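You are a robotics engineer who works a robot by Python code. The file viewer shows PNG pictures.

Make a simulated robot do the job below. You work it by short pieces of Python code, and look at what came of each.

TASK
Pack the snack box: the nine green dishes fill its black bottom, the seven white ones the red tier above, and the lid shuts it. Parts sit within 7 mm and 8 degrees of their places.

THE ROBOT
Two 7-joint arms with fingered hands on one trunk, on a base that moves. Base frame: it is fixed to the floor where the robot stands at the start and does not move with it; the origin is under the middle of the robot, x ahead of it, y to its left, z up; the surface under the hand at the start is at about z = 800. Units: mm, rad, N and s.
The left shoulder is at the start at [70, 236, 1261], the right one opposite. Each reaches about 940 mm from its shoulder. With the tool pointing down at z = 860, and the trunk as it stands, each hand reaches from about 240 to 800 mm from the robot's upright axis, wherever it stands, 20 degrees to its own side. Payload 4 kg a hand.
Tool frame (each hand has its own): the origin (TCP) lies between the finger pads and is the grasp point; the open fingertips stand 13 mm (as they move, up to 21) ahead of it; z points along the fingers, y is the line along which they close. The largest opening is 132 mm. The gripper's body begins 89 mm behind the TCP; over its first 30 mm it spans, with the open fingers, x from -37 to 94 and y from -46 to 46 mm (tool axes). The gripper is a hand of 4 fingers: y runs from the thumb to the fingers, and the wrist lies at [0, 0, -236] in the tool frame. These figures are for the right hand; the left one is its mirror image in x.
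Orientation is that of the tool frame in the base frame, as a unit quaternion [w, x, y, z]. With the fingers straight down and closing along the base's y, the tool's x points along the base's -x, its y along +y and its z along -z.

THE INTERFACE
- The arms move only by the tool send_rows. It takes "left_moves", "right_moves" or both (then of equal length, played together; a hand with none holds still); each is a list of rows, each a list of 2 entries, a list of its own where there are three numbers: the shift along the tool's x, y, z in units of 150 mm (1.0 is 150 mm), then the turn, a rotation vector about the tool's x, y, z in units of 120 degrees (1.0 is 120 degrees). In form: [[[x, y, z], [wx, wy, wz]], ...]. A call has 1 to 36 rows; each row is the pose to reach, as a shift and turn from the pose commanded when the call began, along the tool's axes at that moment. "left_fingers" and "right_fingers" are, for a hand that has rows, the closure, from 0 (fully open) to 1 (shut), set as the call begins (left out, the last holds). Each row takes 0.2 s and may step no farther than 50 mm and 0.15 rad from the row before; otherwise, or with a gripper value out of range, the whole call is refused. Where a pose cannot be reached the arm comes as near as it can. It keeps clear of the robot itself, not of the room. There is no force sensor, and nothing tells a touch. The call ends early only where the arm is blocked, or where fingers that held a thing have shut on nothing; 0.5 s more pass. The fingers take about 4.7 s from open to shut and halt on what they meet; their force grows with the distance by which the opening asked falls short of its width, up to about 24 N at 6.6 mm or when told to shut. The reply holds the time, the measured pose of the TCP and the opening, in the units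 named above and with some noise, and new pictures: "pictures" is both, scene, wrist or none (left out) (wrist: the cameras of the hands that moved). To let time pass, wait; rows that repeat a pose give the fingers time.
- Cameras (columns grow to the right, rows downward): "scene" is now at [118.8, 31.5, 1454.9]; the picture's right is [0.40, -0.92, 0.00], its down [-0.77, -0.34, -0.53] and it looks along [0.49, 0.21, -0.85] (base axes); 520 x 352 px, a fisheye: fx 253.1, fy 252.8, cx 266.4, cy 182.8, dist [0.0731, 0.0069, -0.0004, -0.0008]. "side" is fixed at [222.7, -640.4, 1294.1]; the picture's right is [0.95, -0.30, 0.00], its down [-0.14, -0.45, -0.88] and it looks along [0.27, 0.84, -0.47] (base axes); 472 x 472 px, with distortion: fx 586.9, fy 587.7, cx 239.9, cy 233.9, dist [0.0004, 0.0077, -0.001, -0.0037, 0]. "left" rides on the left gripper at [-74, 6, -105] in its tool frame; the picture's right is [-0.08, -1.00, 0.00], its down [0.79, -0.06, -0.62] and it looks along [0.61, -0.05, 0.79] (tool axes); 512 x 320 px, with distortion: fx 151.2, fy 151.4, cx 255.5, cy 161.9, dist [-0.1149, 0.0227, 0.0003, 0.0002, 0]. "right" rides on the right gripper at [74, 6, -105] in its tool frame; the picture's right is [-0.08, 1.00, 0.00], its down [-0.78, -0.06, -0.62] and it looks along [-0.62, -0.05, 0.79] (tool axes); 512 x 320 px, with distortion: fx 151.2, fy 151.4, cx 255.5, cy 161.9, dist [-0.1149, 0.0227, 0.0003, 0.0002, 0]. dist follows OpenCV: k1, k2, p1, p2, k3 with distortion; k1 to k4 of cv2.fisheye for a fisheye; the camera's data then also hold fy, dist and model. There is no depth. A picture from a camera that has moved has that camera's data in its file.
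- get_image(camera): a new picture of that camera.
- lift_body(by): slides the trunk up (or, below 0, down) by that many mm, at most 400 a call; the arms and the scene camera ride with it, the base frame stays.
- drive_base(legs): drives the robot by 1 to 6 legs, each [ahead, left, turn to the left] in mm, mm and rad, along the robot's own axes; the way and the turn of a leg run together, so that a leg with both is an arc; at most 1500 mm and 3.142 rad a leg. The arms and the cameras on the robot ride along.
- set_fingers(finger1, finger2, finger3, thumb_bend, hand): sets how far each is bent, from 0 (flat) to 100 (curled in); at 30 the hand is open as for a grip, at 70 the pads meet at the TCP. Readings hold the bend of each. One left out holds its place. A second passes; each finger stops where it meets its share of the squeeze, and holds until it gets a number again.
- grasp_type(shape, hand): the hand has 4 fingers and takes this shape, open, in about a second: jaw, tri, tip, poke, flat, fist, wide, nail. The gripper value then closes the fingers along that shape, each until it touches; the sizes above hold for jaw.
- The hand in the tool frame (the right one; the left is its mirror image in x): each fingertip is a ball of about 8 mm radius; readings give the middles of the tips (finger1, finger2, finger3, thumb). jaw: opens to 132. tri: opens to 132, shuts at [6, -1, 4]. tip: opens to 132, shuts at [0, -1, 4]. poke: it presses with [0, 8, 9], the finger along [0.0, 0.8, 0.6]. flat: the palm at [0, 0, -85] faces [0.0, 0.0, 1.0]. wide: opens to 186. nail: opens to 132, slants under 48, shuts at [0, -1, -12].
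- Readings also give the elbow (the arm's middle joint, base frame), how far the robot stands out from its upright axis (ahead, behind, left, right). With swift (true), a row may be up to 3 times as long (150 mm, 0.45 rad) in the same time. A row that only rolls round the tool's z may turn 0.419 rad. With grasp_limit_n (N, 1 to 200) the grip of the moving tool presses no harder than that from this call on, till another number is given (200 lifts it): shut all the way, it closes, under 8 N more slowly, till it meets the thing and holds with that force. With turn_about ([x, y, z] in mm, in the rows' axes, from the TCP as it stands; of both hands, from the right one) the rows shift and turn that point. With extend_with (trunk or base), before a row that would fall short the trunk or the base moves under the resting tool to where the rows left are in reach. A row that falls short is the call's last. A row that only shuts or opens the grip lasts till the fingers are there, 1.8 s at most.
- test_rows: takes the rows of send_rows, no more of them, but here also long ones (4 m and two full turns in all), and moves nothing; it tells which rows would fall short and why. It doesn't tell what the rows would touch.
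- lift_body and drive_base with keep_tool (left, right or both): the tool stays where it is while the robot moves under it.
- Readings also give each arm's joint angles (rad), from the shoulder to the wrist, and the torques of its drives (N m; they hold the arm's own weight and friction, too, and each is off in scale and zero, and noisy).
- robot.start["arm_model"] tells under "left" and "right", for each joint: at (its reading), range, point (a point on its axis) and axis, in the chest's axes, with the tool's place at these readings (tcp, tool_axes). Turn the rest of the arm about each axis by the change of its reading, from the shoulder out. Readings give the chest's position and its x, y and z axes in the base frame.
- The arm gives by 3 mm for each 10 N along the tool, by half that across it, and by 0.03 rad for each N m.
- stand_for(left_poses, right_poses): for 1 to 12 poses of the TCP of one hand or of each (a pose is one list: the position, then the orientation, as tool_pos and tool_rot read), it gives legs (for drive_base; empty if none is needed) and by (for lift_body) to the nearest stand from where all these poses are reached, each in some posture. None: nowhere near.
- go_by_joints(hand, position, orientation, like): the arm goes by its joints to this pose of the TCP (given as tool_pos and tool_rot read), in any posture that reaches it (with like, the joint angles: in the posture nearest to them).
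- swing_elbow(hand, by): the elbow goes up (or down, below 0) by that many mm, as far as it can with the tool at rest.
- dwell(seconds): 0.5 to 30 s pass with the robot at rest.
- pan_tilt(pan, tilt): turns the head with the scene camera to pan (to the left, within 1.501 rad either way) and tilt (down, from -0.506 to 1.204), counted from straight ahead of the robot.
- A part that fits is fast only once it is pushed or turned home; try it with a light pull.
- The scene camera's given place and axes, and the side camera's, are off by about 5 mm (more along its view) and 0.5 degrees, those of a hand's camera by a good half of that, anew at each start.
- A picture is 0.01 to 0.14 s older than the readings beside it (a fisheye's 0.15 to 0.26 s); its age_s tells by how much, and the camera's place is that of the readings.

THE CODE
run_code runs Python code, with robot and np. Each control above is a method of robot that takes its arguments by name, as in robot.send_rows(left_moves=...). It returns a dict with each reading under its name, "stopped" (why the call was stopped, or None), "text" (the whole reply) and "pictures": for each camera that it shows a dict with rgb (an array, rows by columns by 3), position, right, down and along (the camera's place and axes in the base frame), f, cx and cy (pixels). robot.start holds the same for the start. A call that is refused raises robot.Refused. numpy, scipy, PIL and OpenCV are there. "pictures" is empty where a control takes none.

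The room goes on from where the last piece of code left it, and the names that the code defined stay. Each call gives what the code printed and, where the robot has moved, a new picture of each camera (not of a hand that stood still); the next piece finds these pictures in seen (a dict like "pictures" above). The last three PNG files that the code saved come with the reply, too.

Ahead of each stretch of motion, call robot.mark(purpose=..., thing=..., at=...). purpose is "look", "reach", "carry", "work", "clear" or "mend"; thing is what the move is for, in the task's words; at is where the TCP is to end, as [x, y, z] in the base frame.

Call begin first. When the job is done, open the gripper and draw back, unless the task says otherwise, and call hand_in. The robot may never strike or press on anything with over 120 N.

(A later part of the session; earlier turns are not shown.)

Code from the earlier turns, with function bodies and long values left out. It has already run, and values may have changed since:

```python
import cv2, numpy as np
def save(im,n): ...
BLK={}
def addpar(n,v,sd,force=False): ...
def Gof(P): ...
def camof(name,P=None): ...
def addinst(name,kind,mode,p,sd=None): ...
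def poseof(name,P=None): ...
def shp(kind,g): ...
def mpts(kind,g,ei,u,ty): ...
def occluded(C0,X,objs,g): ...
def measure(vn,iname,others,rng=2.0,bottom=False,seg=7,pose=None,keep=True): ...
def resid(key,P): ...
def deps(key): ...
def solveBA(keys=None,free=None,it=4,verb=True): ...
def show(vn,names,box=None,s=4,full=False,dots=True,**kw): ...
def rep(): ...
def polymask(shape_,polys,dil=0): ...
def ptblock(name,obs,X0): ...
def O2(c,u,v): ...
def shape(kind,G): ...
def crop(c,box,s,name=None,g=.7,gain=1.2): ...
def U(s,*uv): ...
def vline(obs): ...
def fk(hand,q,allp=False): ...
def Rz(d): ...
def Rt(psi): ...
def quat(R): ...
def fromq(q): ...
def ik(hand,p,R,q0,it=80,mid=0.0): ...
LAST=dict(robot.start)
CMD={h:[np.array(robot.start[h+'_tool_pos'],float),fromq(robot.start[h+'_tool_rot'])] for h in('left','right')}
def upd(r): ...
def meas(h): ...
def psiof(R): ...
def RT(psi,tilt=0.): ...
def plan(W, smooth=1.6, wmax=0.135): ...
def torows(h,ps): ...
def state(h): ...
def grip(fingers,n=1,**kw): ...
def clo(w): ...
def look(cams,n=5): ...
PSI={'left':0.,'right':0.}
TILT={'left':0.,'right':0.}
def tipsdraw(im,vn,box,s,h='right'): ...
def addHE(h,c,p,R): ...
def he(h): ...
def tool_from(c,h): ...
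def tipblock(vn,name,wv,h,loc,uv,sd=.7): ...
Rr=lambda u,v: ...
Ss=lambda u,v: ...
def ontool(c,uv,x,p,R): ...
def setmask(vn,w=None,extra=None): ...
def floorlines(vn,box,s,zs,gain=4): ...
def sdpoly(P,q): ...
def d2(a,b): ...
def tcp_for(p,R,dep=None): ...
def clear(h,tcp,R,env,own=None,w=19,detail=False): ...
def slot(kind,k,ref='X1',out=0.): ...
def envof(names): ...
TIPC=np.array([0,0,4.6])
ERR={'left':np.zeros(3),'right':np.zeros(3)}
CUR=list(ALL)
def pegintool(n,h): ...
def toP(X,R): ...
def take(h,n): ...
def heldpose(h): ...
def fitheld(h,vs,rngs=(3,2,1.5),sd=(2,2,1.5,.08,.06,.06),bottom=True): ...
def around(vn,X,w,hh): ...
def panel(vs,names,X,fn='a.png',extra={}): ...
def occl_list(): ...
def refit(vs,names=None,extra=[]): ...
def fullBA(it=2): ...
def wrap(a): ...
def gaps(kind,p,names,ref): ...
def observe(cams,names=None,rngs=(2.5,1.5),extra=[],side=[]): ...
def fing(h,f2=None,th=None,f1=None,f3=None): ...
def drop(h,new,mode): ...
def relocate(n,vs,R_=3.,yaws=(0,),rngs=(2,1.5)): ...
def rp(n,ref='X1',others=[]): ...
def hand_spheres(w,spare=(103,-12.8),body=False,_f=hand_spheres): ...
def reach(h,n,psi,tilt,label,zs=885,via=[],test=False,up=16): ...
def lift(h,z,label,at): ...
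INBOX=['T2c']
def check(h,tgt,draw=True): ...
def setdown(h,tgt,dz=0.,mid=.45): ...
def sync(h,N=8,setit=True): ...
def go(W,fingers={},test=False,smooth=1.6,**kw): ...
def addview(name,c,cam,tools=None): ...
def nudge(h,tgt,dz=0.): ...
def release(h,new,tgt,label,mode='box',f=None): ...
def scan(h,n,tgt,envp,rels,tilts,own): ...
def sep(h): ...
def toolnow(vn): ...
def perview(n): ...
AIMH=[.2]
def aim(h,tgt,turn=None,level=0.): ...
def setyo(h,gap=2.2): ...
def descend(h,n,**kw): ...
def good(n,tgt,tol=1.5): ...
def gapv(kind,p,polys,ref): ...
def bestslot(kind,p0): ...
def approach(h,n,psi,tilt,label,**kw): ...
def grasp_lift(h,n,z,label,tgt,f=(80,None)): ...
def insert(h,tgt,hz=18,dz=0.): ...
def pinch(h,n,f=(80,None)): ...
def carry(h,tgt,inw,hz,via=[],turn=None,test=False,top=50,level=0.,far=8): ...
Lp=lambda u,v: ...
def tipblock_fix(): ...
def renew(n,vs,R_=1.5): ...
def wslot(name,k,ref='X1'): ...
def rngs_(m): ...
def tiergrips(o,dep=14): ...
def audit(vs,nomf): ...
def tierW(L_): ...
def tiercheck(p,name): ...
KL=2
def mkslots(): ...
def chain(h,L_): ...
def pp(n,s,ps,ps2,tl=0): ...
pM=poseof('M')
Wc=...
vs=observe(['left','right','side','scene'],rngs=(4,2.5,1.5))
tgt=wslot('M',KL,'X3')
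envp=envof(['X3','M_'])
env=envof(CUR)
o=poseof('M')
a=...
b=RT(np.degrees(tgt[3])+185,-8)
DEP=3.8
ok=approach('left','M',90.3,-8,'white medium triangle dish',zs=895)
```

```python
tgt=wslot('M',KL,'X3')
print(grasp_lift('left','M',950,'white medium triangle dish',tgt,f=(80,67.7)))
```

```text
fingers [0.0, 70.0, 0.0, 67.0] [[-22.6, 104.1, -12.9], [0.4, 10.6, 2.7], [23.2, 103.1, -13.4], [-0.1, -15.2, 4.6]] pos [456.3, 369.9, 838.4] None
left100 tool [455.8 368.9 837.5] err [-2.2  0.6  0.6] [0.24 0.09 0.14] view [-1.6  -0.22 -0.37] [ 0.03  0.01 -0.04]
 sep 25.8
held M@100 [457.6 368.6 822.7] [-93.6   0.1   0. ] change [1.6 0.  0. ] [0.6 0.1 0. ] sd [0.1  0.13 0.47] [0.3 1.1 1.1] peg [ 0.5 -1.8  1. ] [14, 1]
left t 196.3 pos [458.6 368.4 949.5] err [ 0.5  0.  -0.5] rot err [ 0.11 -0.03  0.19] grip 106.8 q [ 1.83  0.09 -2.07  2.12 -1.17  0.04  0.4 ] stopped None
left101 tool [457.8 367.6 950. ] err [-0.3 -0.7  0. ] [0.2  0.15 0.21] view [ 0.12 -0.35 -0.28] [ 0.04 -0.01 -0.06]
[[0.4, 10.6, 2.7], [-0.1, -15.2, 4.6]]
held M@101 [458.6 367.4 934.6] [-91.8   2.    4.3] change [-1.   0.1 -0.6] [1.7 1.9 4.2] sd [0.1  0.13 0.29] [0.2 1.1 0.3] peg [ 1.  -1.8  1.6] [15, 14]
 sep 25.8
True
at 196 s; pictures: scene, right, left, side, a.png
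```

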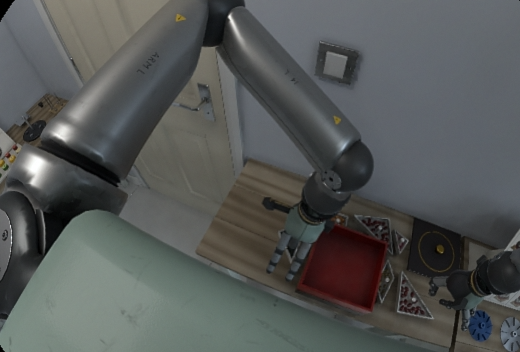

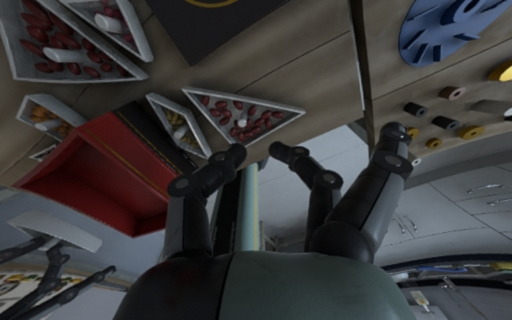

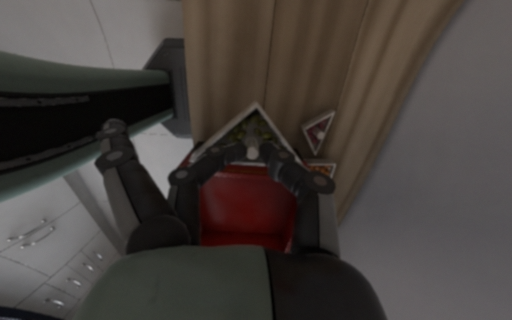

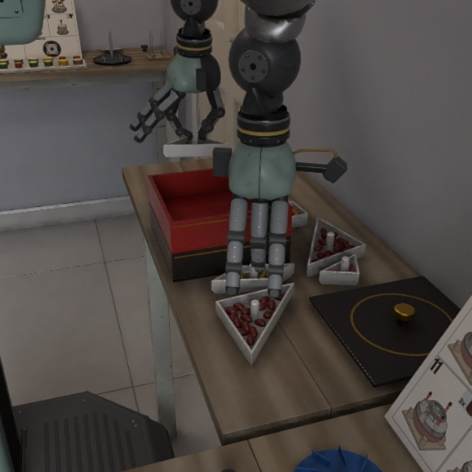

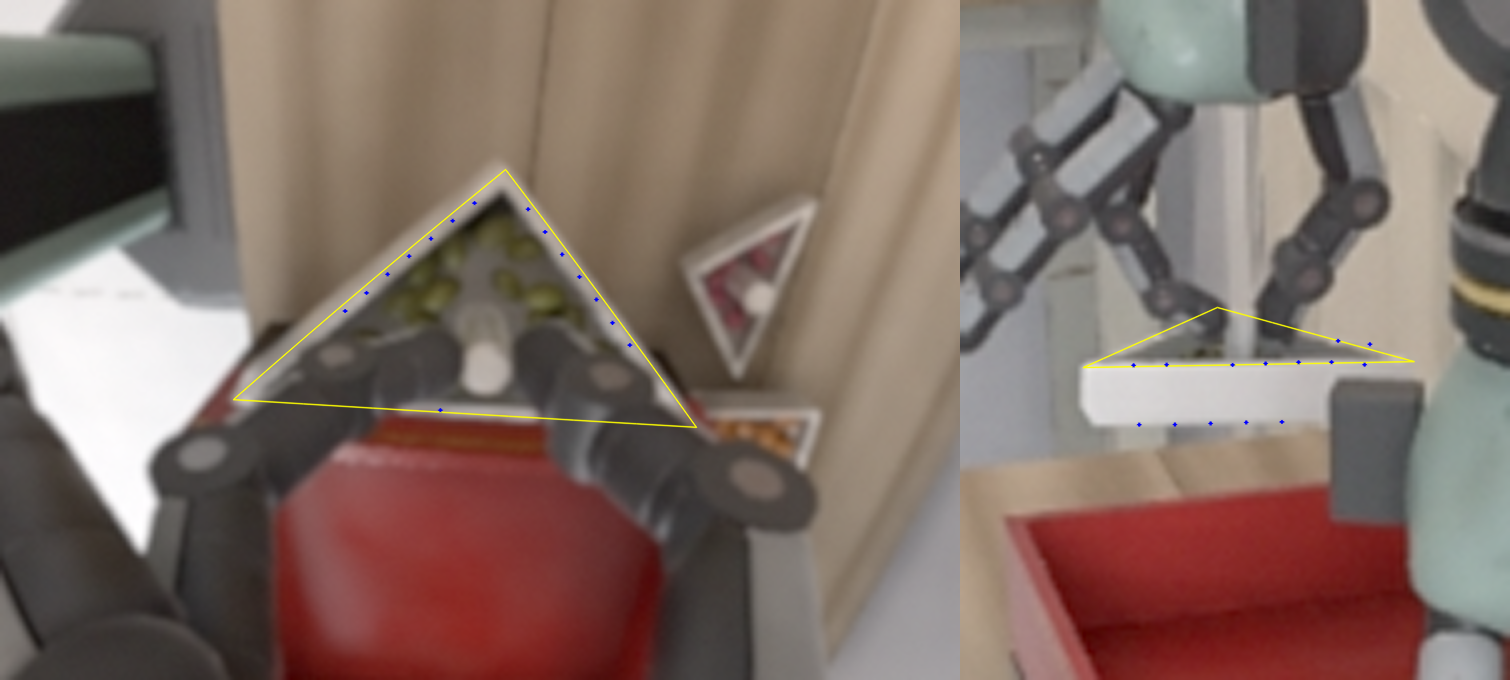

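```python
vs,n=carry('left',tgt,(-2.5,-2.5),13,via=[((470,345,955),0.2,20)],top=54,far=11)
```

```text
left t 199.1 pos [512.7 272.5 910.1] err [ 0.3 -0.2  0.7] rot err [ 0.01 -0.    0.1 ] grip 106.8 q [ 1.8  -0.18 -2.16  1.78 -1.04  0.04 -0.4 ] stopped None
left102 tool [511.2 272.  909.7] err [-1.2 -0.7  0.4] [ 0.33 -0.21 -0.04] view [ 0.07  0.21 -0.54] [ 0.26  0.07 -0.04]
held M@102 [511.8 271.  894.5] [-135.2    3.1    3.3] change [ 0.2 -0.3  0.2] [ 0.  -1.4  1.7] sd [0.09 0.13 0.57] [0.2 0.8 1.3] peg [ 0.5 -2.2  1.5] [19, 4]
 off [-3.1 -4.3 13.5] -0.2 {'far': 5.5, 'left': 5.4} [[0.4, 10.6, 2.7], [-0.1, -15.2, 4.6]] [0.0, 70.0, 0.0, 68.0]
at 199 s; pictures: scene, left, side, a.png
```

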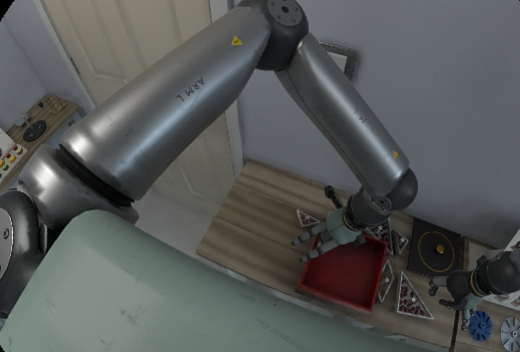

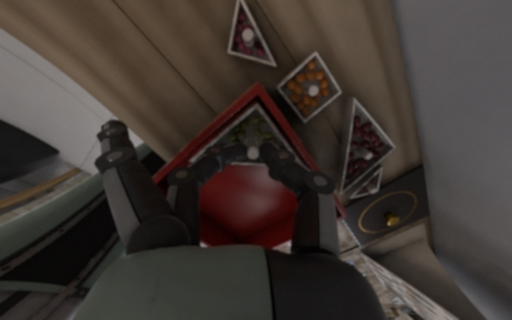

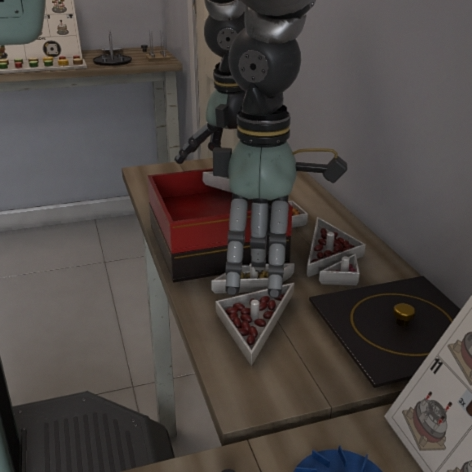

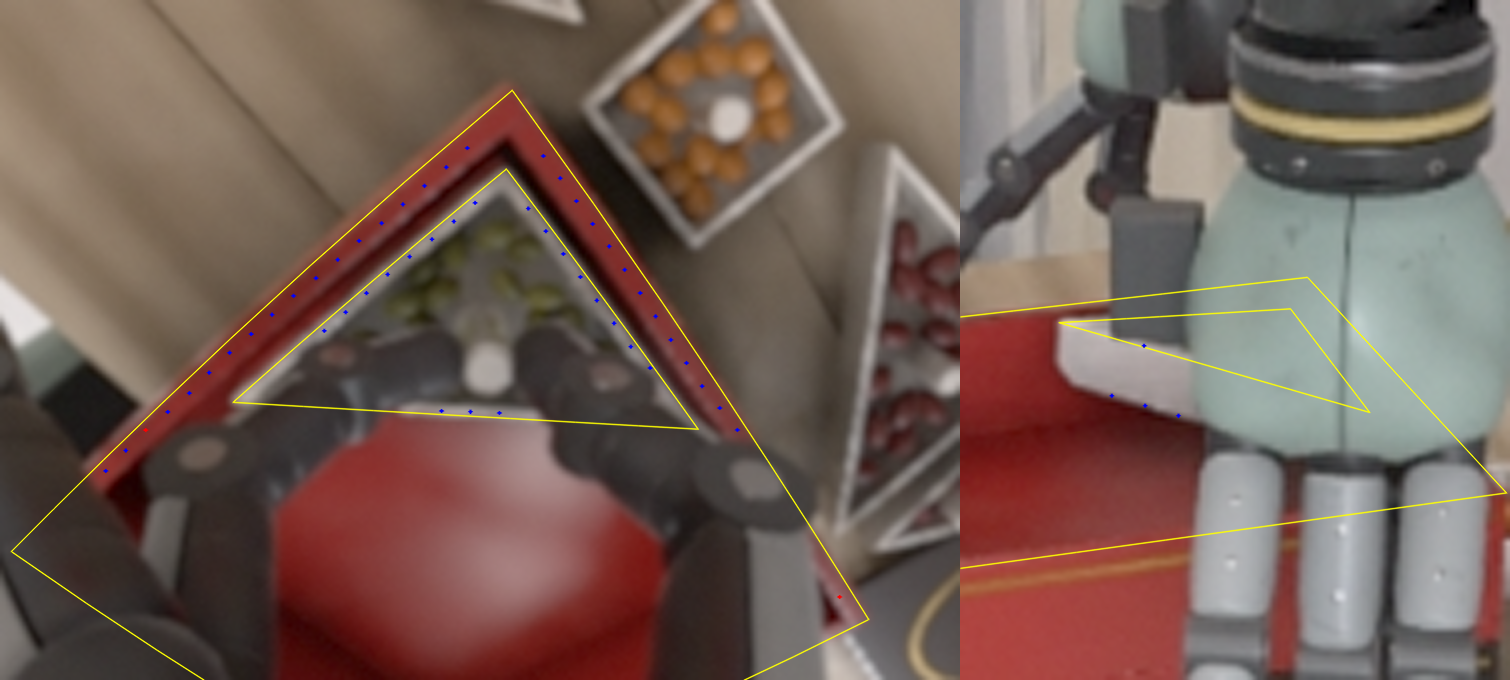

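```python
t2=tgt.copy();t2[:2]+=[-0.5,0.2]
vs,n=setdown('left',t2,dz=0.3);print(good(n,tgt),LAST['left_joint torques'])
```

```text
left t 200.4 pos [515.7 276.3 895.6] err [ 0.  -0.3 -0.5] rot err [ 0.01 -0.   -0.1 ] grip 106.9 q [ 1.75 -0.17 -2.17  1.76 -1.05  0.01 -0.42] stopped None
left103 tool [514.2 277.  896.3] err [-1.5  0.4  0.1] [ 0.14  0.2  -0.3 ] view [-1.07  0.31 -0.3 ] [ 0.02 -0.19  0.01]
held M@103 [514.4 275.3 880.6] [-135.4    1.3    1.2] change [-0.2 -0.6 -0.5] [-0.1 -1.5 -2.5] sd [0.71 0.24 0.91] [0.6 1.8 1.8] peg [ 1.4 -1.8  1.8] [7, 4]
 off [ 0.  -0.2 -0.4] -0.4 {'far': 2.3, 'left': 1.2} [[0.4, 10.6, 2.7], [-0.1, -15.2, 4.6]] [0.0, 70.0, 0.0, 68.0]
True [16.39, 1.92, 6.47, -0.4, -0.35, 0.03, -0.1]
at 200 s; pictures: scene, left, side, a.png
```

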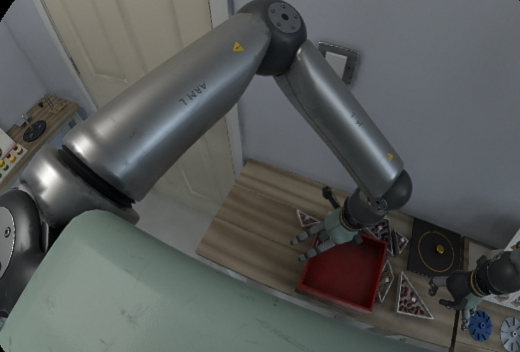

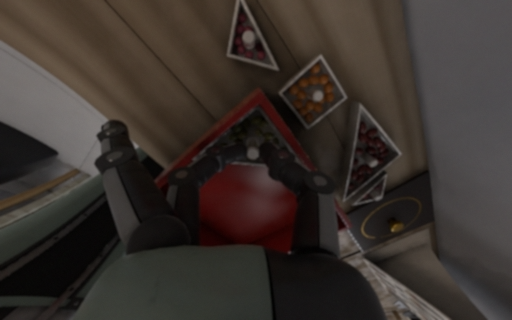

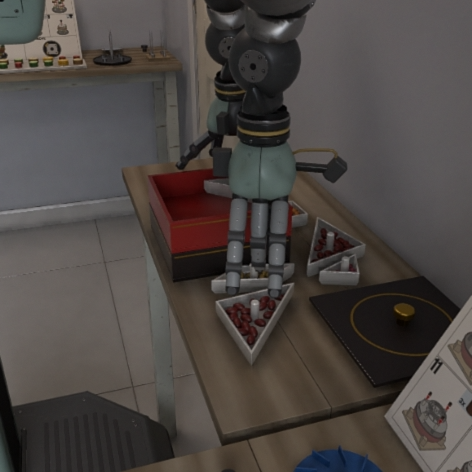

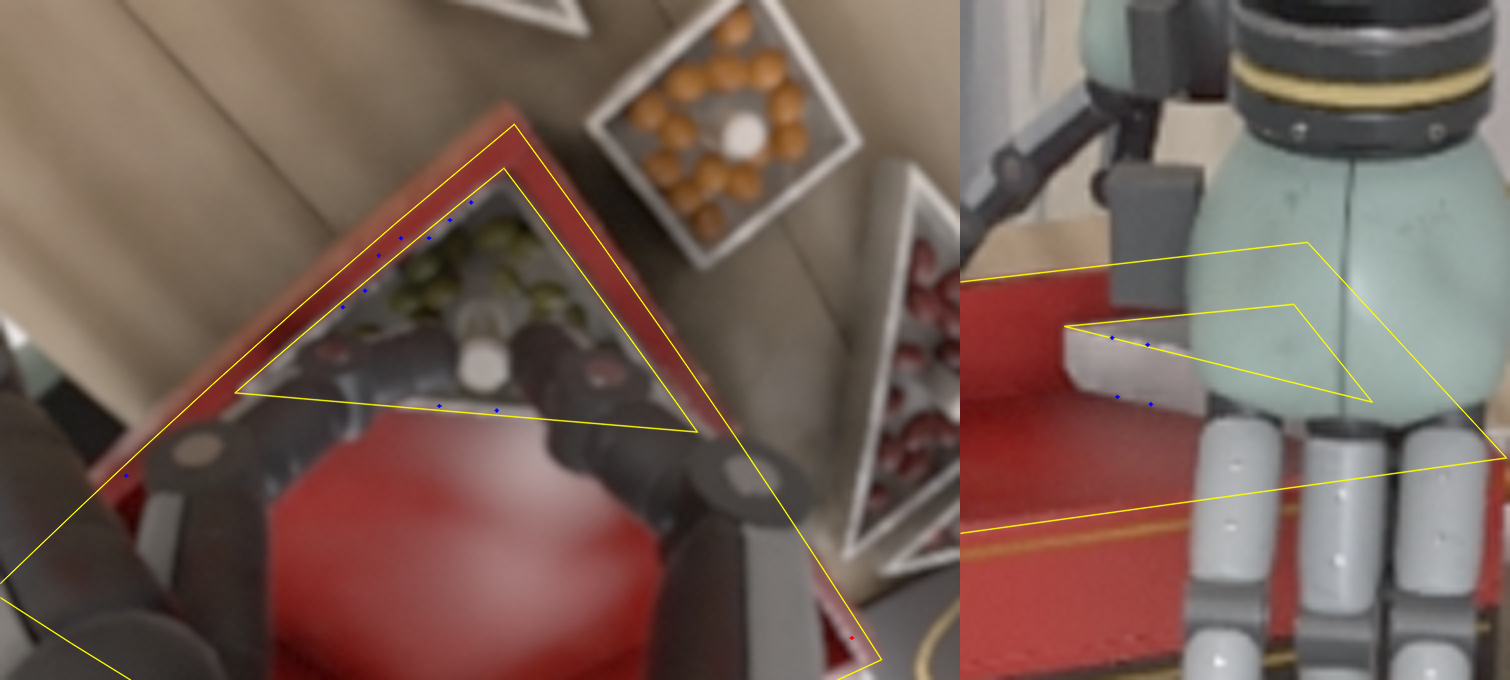

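```python
vs=release('left','Ma',tgt,'white medium triangle dish',mode='tier',f=(65.3,66.3))
```

```text
fingers [0.0, 67.0, 0.0, 65.0] [[-22.6, 104.1, -12.9], [-0.2, 13.8, 3.0], [23.2, 103.1, -13.4], [-0.6, -16.8, 3.5]] pos [516.2, 276.5, 895.8] None
left104 tool [514.7 277.3 896.5] err [-0.9  0.7  0.4] [ 0.19  0.12 -0.29] view [-1.1   0.29 -0.34] [ 0.02 -0.17  0.02]
score 14.2
PLACED Ma off [ 0.7 -0.2  0. ] 0.0 {'far': 1.1, 'left': 1.9} peg [ 1.2 -2.   1.6]
at 202 s; pictures: scene, side, a.png
```

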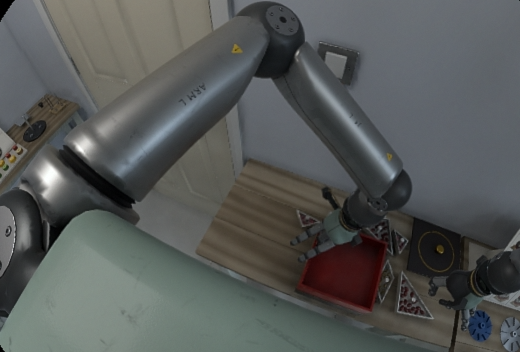

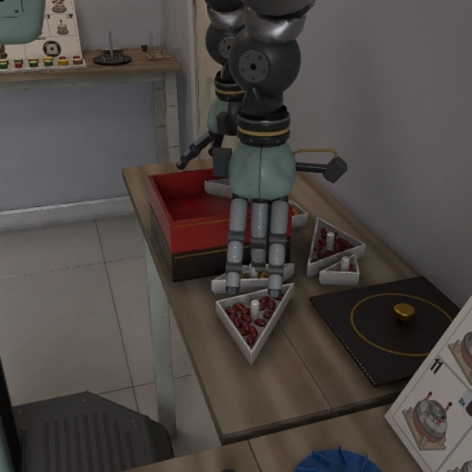

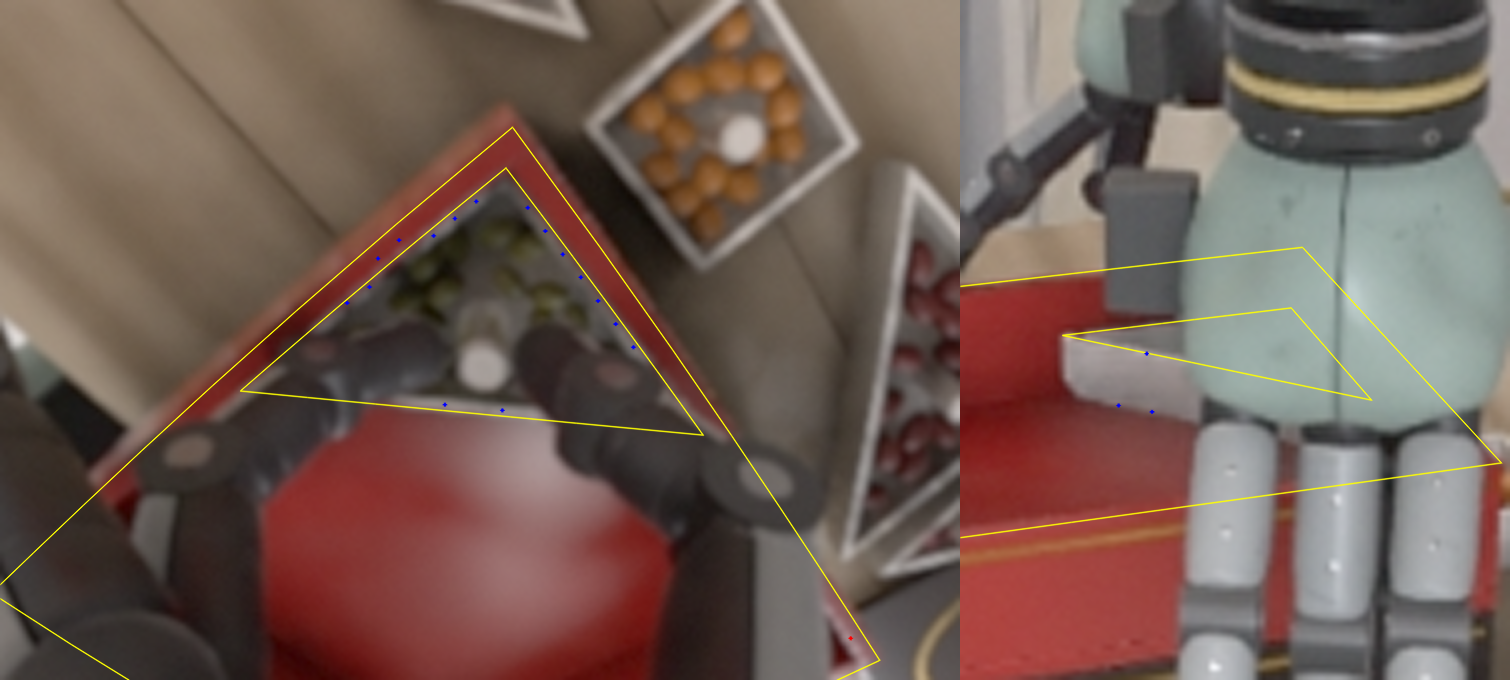

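```python
robot.mark(purpose='clear',thing='white medium triangle dish',at=[590,440,945])
c=CMD['left'][0]
go({'left':[(c+[0,0,14],PSI['left'],TILT['left'],7),(c+[0,0,40],PSI['left'],TILT['left'],18),(np.array([590,440,945.]),55,0,32)]})
DEP=3.8
ok=approach('right','B1',156,0,'white big triangle dish',zs=885);print(ok)
vs=observe(['left','scene','side']);renew('Ma',vs);panel(vs,['X3']+INBOX,poseof(INBOX[-1])[:3])
```

```text
left t 204.4 pos [592.2 438.7 942.7] err [ 2.2 -1.3 -2.3] rot err [-0.1  -0.05 -0.08] grip 108.3 q [ 1.87  0.38 -2.23  1.88 -0.97  0.11 -0.74] stopped None
right t 205.7 pos [445.2 -17.5 855.2] err [ 1.5  0.7 -2. ] rot err [-0.14 -0.09 -0.01] grip 108.9 q [ 1.54  1.22 -2.15  2.18 -1.06 -0.35 -1.85] stopped None
right105 tool [445.  -17.6 857.2] err [1.3 0.6 0. ] [-0.01  0.14 -0.12] view [-0.76 -0.44 -0.77] [-0.21 -0.01  0.02]
[443.3  -19.04 822.66  -0.69] [-0.9  2.  20.8]
right t 206.8 pos [444.  -18.2 837. ] err [ 1.6  0.7 -0.1] rot err [-0.14 -0.09 -0.01] grip 108.9 q [ 1.49  1.2  -2.16  2.14 -1.   -0.37 -1.89] stopped None
right106 tool [444.  -18.4 837.4] err [1.7 0.4 0.2] [ 0.07 -0.01 -0.19] view [-0.01  0.79 -0.47] [-0.01 -0.09  0.03]
 peg [-0.4  0.8  1. ] [[-0.9, 19.5, 5.0], [-0.3, -16.4, 4.1]]
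True
left107 tool [589.6 438.6 944.1] err [-0.4 -1.4 -0.9] [ 0.06 -0.14 -0.21] view [-0.06  0.06  0.37] [0.06 0.02 0.05]
Mb [515.7 275.4 881. ] [-135.1    0.     0. ] {'far': 1.0, 'left': 1.7}
at 207 s; pictures: scene, right, left, side, b.png, a.png
```

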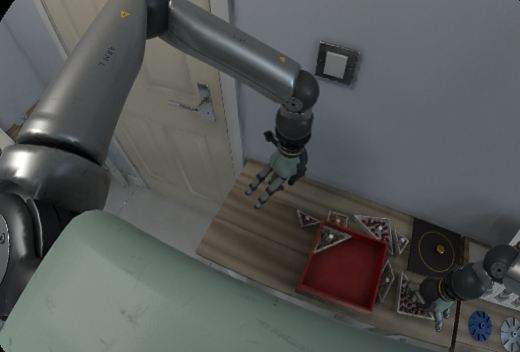

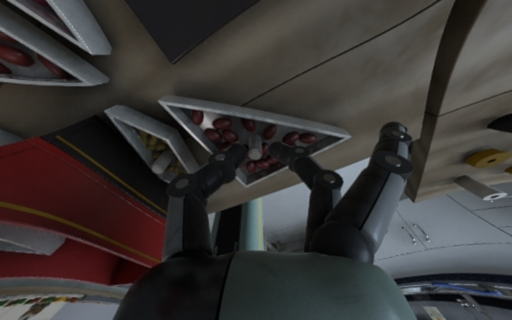

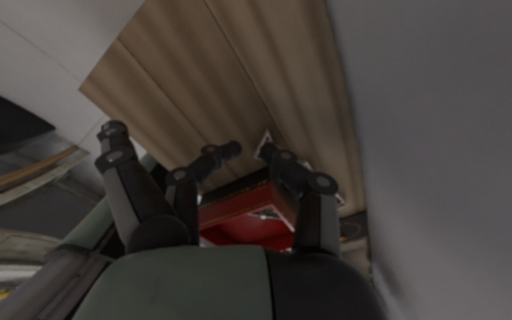

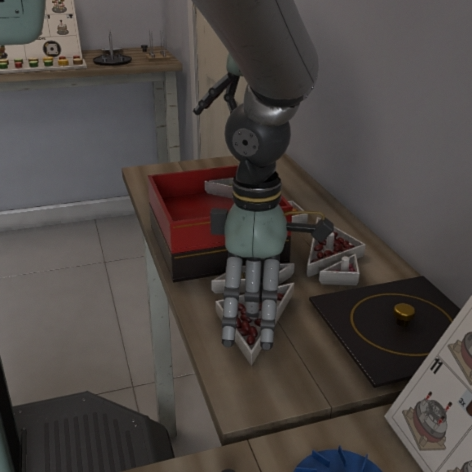

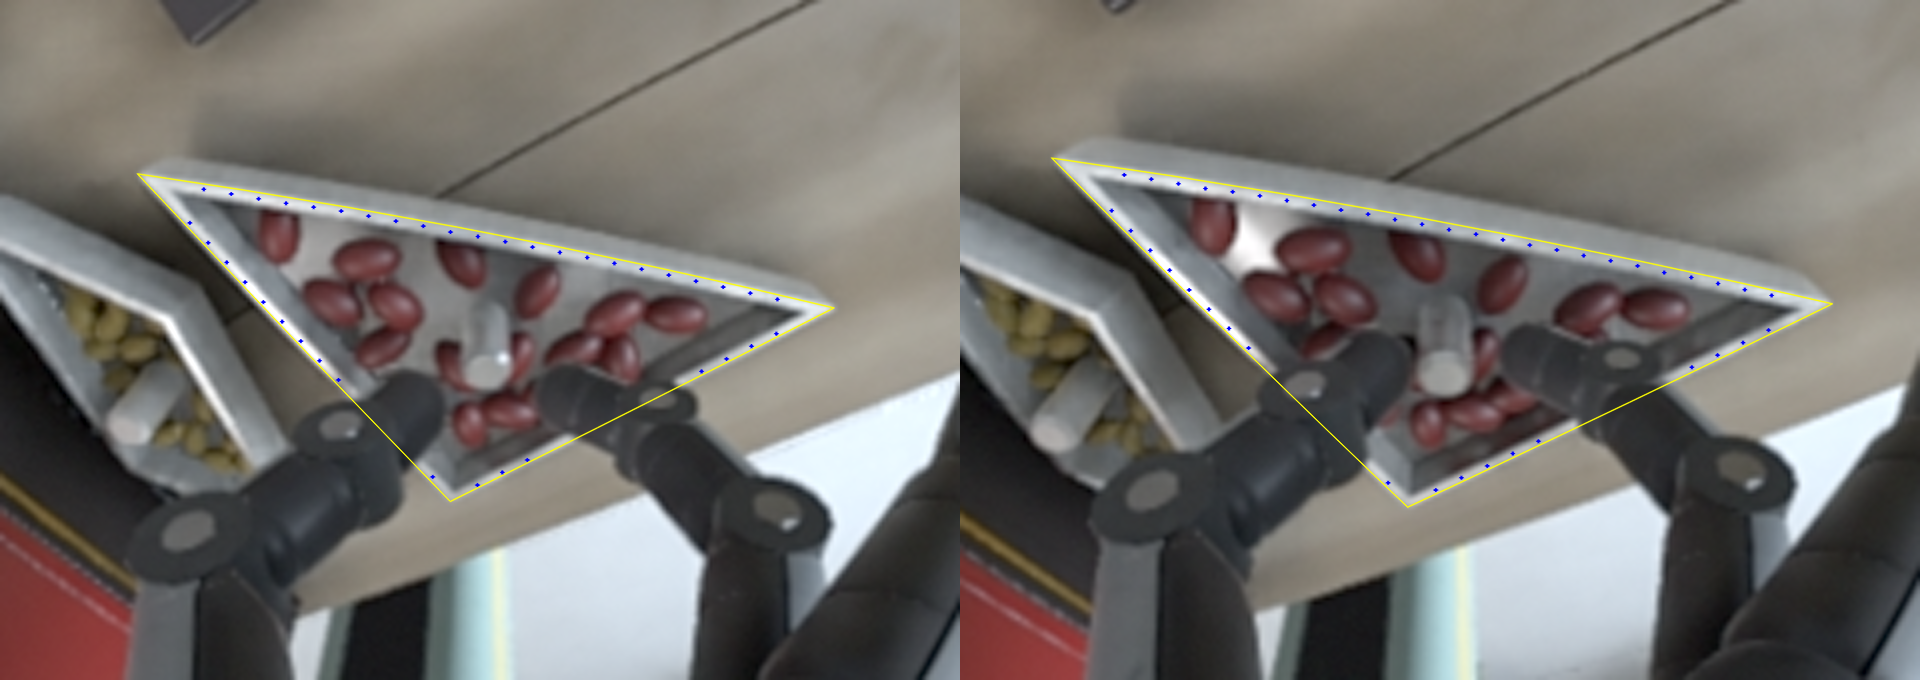

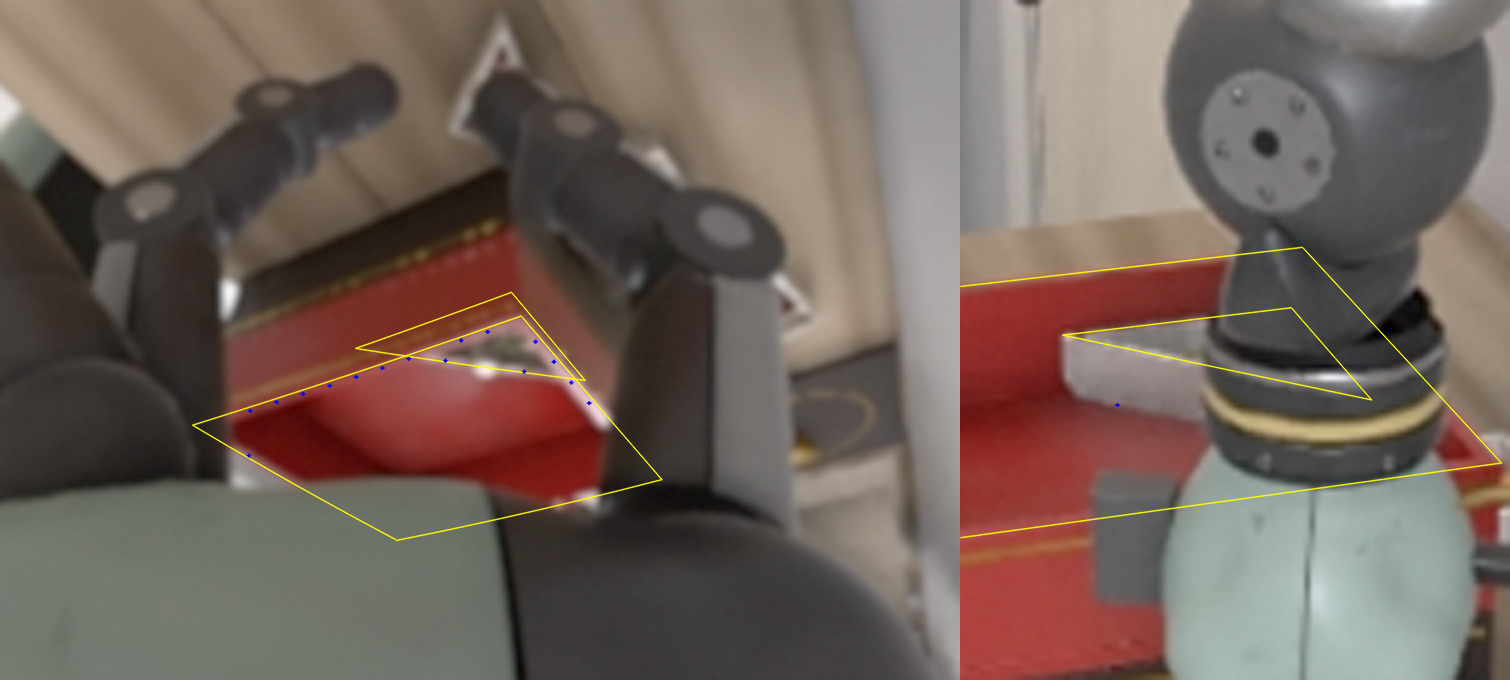

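```python
BLK.pop(('left107','Mb'),None)
tgt=wslot('Bb',KL,'X3')
print(grasp_lift('right','B1',940,'white big triangle dish',tgt,f=(80,68.2)))
```

```text
fingers [0.0, 68.0, 1.0, 69.0] [[22.9, 103.8, -13.3], [0.5, 13.0, 3.1], [-22.8, 103.5, -13.0], [0.1, -13.4, 4.3]] pos [444.1, -17.8, 837.2] None
right108 tool [444.3 -18.1 837.5] err [2.  0.8 0.3] [ 0.17 -0.03 -0.12] view [-0.12  0.51 -0.55] [-0.04 -0.06 -0.03]
 sep 26.4
held B1@108 [443.5 -19.4 822.7] [-39.6   0.2  -0.1] change [ 0.3 -0.1  0. ] [ 0.   0.2 -0.1] sd [0.08 0.16 0.16] [0.1 0.1 0.2] peg [-0.3  1.6  1.1] [44, 12]
right t 209.9 pos [441.  -19.3 938.9] err [-1.4 -0.4 -1.1] rot err [-0.14 -0.09 -0.01] grip 104.8 q [ 1.69  1.32 -2.03  2.34 -1.3  -0.22 -1.75] stopped None
right109 tool [441.7 -20.1 942.3] err [-0.7 -1.2  2.3] [-0.16  0.06 -0.22] view [-1.36  0.71 -0.99] [0.06 0.12 0.14]
[[0.5, 13.0, 3.1], [0.2, -11.8, 4.0]]
held B1@109 [440.4 -21.9 927.1] [-40.1  -0.4   0.3] change [-0.4 -0.4 -0.3] [-0.4 -0.2  0.3] sd [0.09 0.18 0.2 ] [0.1 0.2 0.3] peg [-0.4  2.1  1.4] [43, 12]
 sep 24.8
True
at 210 s; pictures: scene, right, side, a.png
```

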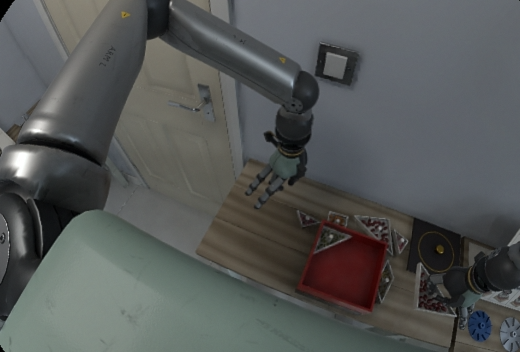

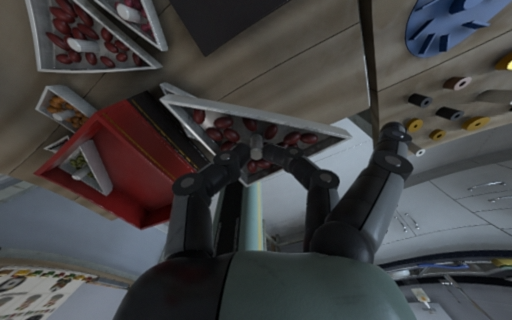

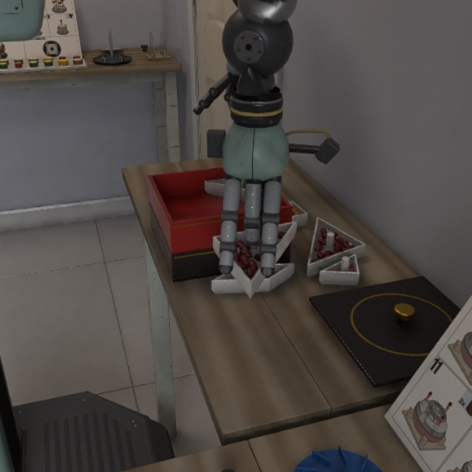

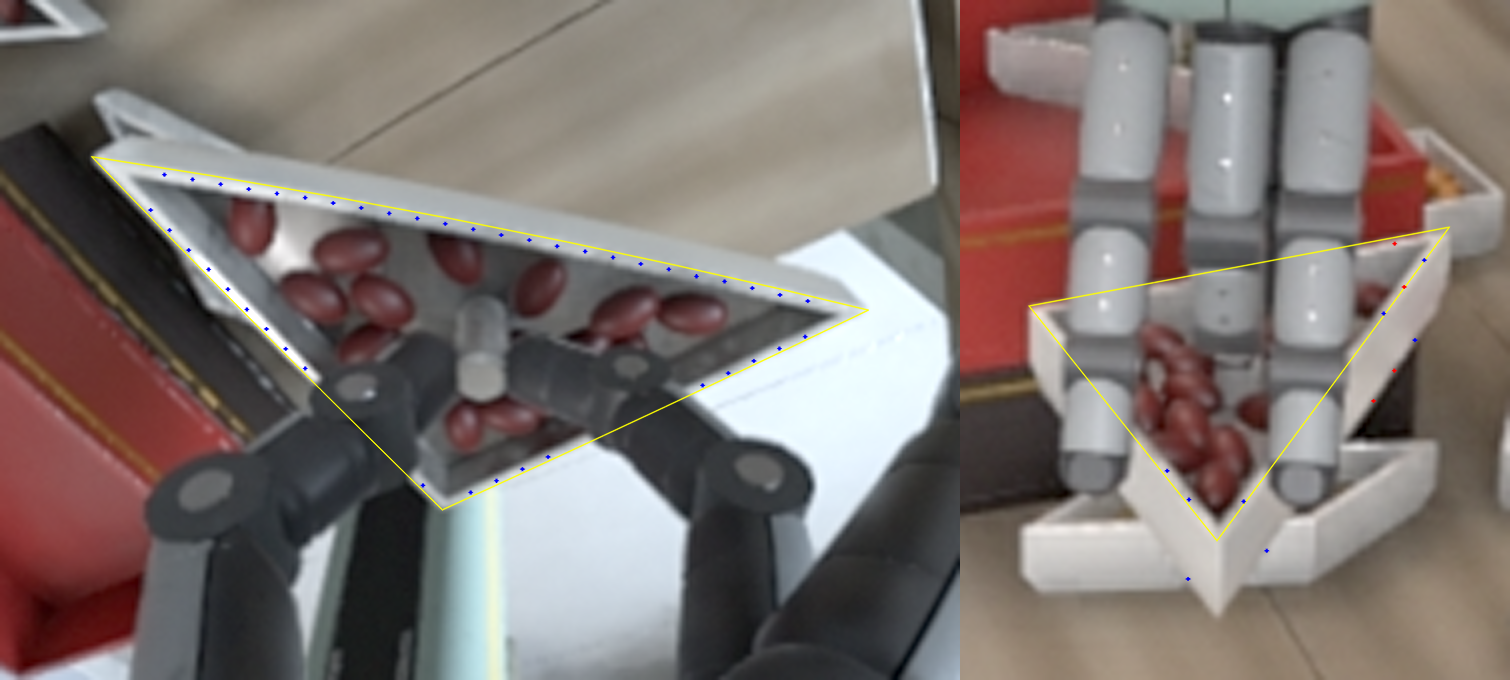

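```python
def over(h,tgt,inw,hz=48,via=[],turn=None,test=False,top=57):
    g,ps,tl=aim(h,tgt,turn);inw=np.r_[inw,0.]
    W=[(np.array(p,float),PSI[h]+(ps-PSI[h])*f,TILT[h],v) for p,f,v in via]
    W+=[(g+inw+[0,0,top],ps,tl,30),(g+inw+[0,0,hz],ps,tl,6)]
    if test: return go({h:W+[(g,ps,tl,15)]},test=True)
    go({h:W});return check(h,tgt)
vs,n=over('right',tgt,(0,4),via=[((452,10,953),0.15,16)])
```

```text
right t 213.1 pos [456.3 159.7 942.6] err [-0.9 -0.1 -1.5] rot err [ 0.02 -0.16  0.05] grip 104.8 q [ 1.69  0.66 -2.    2.34 -1.25 -0.18 -0.23] stopped None
right110 tool [458.1 158.4 944.5] err [ 0.8 -1.4  0.3] [ 0.25 -0.23 -0.02] view [-0.17 -0.77 -1.38] [-0.07  0.05 -0.02]
held B1@110 [456.1 158.3 929.1] [-89.7   0.2   0.5] change [ 0.2  0.1 -0.2] [ 0.1 -0.1  0.5] sd [0.14 0.08 0.09] [0.1 0.2 0.2] peg [-0.4  1.8  1.6] [42, 36]
 off [ 1.2  2.8 48.1] 0.3 {'far': 2.1, 'near': 4.7, 'right': 4.2} [[0.5, 13.0, 3.1], [0.2, -11.8, 4.0]] [0.0, 68.0, 1.0, 69.0]
at 213 s; pictures: scene, right, side, a.png
```

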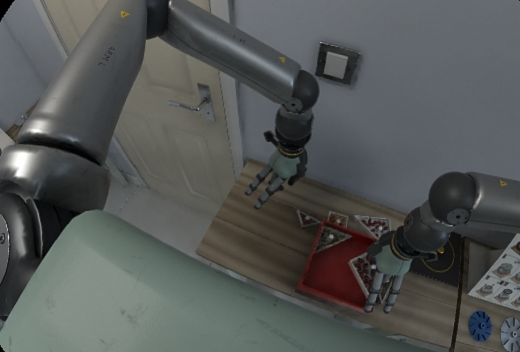

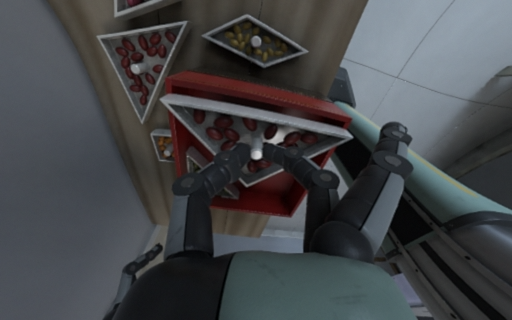

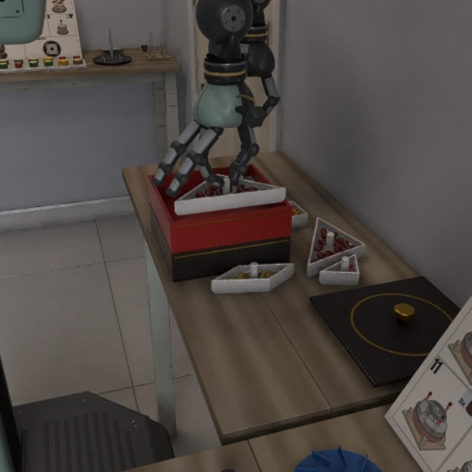

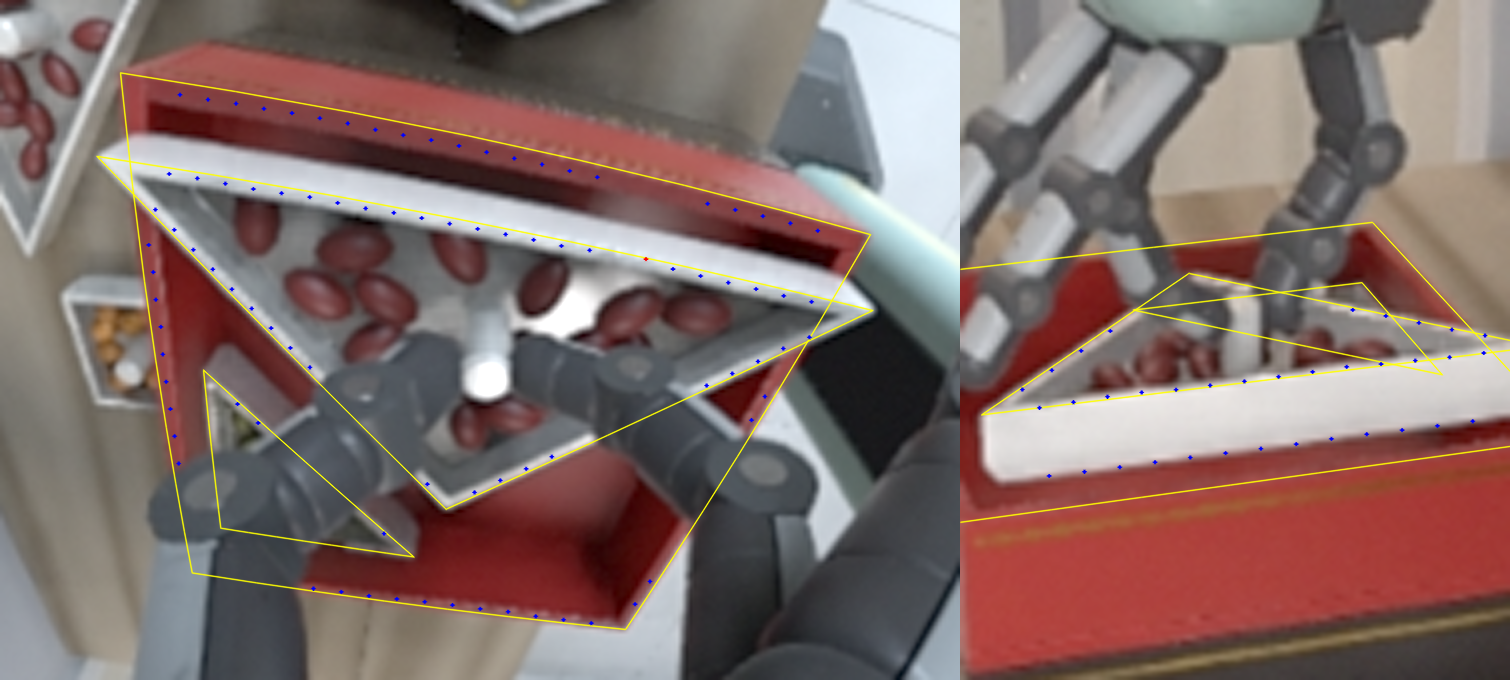

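```python
def lower(h,tgt,inw,hz):
    g,ps,tl=aim(h,tgt);t=g-ERR[h]+np.r_[inw,0.];h0=CMD[h][0][2]-t[2]
    go({h:[(t+[0,0,h0-4],ps,tl,4),(t+[0,0,hz],ps,tl,9)]},smooth=1);return check(h,tgt)
vs,n=lower('right',tgt,(0,1.5),8)
o=poseof(n)
if abs(o[2]-tgt[2]-8)<2 and np.abs(o[4:]).max()<.04:
    vs,n=setdown('right',tgt,dz=0.1);print(good(n,tgt))
```

```text
right t 214.7 pos [455.5 158.7 903.1] err [-0.6  0.3 -0.9] rot err [ 0.02 -0.16 -0.22] grip 104.8 q [ 1.59  0.65 -2.04  2.28 -1.2  -0.28 -0.28] stopped None
right111 tool [456.5 157.6 904.3] err [ 0.4 -0.9  0.2] [ 0.22 -0.12 -0.26] view [ 0.5   0.42 -0.59] [-0.1   0.02  0.02]
held B1@111 [453.7 158.6 888.4] [-90.9   0.3  -0.1] change [-0.9  1.1 -0.6] [-0.7  0.1 -0.7] sd [0.48 0.76 0.6 ] [0.4 0.2 0.7] peg [-1.7  2.5  2.2] [18, 4]
 off [-1.2  3.1  7.3] -0.9 {'far': 5.1, 'near': 1.7, 'right': 3.5} [[0.5, 13.0, 3.1], [0.2, -11.8, 4.0]] [0.0, 68.0, 1.0, 69.0]
right t 215.5 pos [458.4 155.6 896.8] err [ 1.1  0.3 -0. ] rot err [ 0.09 -0.07 -0.13] grip 104.8 q [ 1.58  0.66 -2.05  2.26 -1.18 -0.29 -0.33] stopped None
right112 tool [458.8 154.4 897. ] err [ 1.4 -0.9  0.2] [ 0.29 -0.03 -0.24] view [ 0.41 -0.08 -0.68] [-0.07  0.1   0.06]
held B1@112 [456.  155.4 881.1] [-90.4   0.1   0.1] change [ 0.1 -0.1 -0. ] [-0.4 -0.3  0.1] sd [1.1  1.14 1.11] [1.1 0.4 2.1] peg [-1.6  2.3  2.2] [17, 1]
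 off [ 1.1 -0.2  0.1] -0.4 {'far': 2.5, 'near': 4.3, 'right': 1.0} [[0.5, 13.0, 3.1], [0.2, -11.8, 4.0]] [0.0, 68.0, 1.0, 69.0]
True
at 216 s; pictures: scene, right, side, a.png
```

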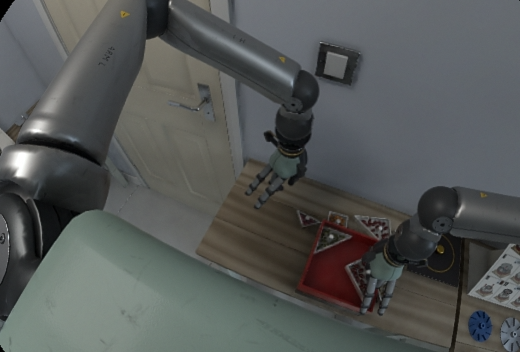

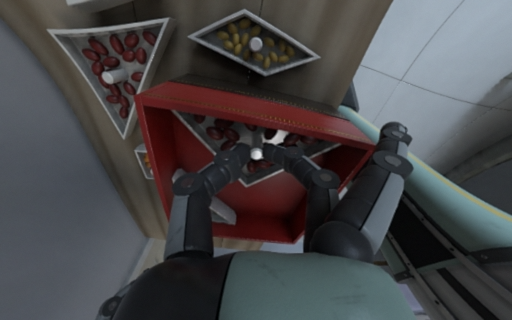

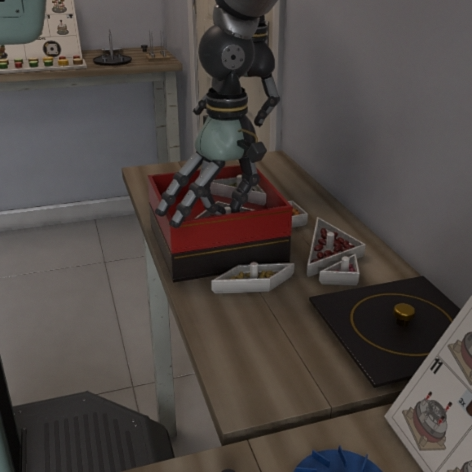

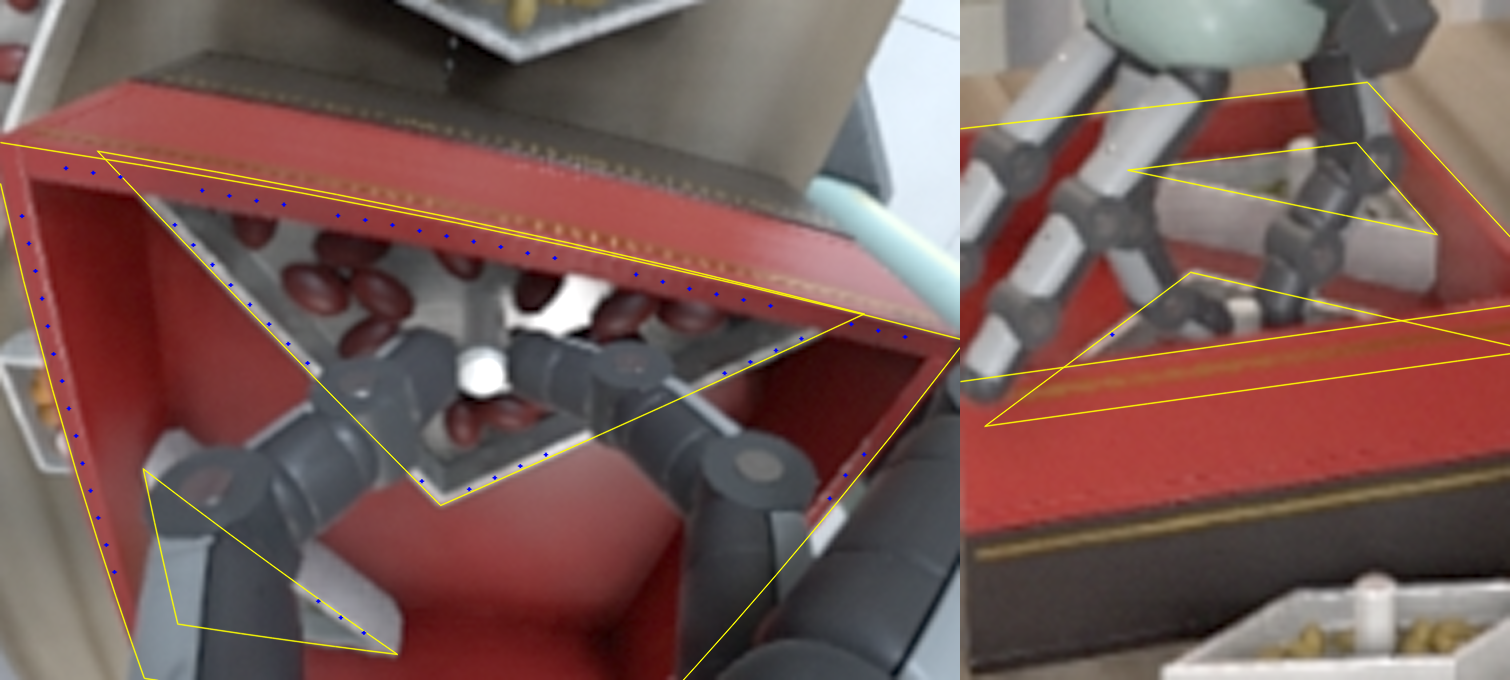

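```python
vs=release('right','B1a',tgt,'white big triangle dish',mode='tier',f=(63.7,66.0))
tR=wslot('R',KL,'X3');envp=envof(['X3','R_']+INBOX);env=envof(CUR);o=poseof('R')
for rel in (280,285,288,290,292,295):
    row=[]
    for t in (-8,-5,0):
        b=RT(np.degrees(tR[3])+rel,t);a=RT(np.degrees(o[3])+rel,t)
        row.append('%4.1f %s%d'%clear('right',tcp_for(tR,b),b,envp,'R_')+'/%4.1f %s%d'%clear('right',tcp_for(o,a),a,env,'R'))
    print(rel,'   '.join(row))
```

```text
fingers [0.0, 64.0, 1.0, 66.0] [[22.9, 103.8, -13.3], [0.0, 19.1, 3.9], [-22.8, 103.5, -13.0], [-0.4, -17.1, 3.4]] pos [458.0, 156.0, 896.8] None
right113 tool [458.4 154.8 897.1] err [ 1.  -0.5  0.3] [ 0.27 -0.05 -0.25] view [ 0.37 -0.03 -0.74] [-0.06  0.09  0.07]
score 16.5
PLACED B1a off [ 1.8 -1.4  0. ] -0.1 {'far': 1.7, 'near': 5.1, 'right': 0.2} peg [0.2 1.8 2.4]
280  5.4 X33/ 8.8 X33    4.4 X33/ 7.7 X33    2.9 X33/ 6.1 X33
285  5.5 X33/17.6 X33    4.5 X33/16.6 X33    2.9 X33/12.1 X33
288  5.8 X33/23.0 X33    4.8 X33/21.1 X33    3.1 X33/15.0 X33
290  5.6 X31/26.4 X33    5.1 X31/23.2 X33    3.4 X33/16.9 X33
292  4.8 X31/28.9 X33    4.2 X31/25.3 X33    3.2 X31/18.9 X33
295  3.5 X31/29.9 X31    3.0 X31/27.5 X31    2.0 X31/21.8 X33
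at 217 s; pictures: scene, right, side, a.png
```

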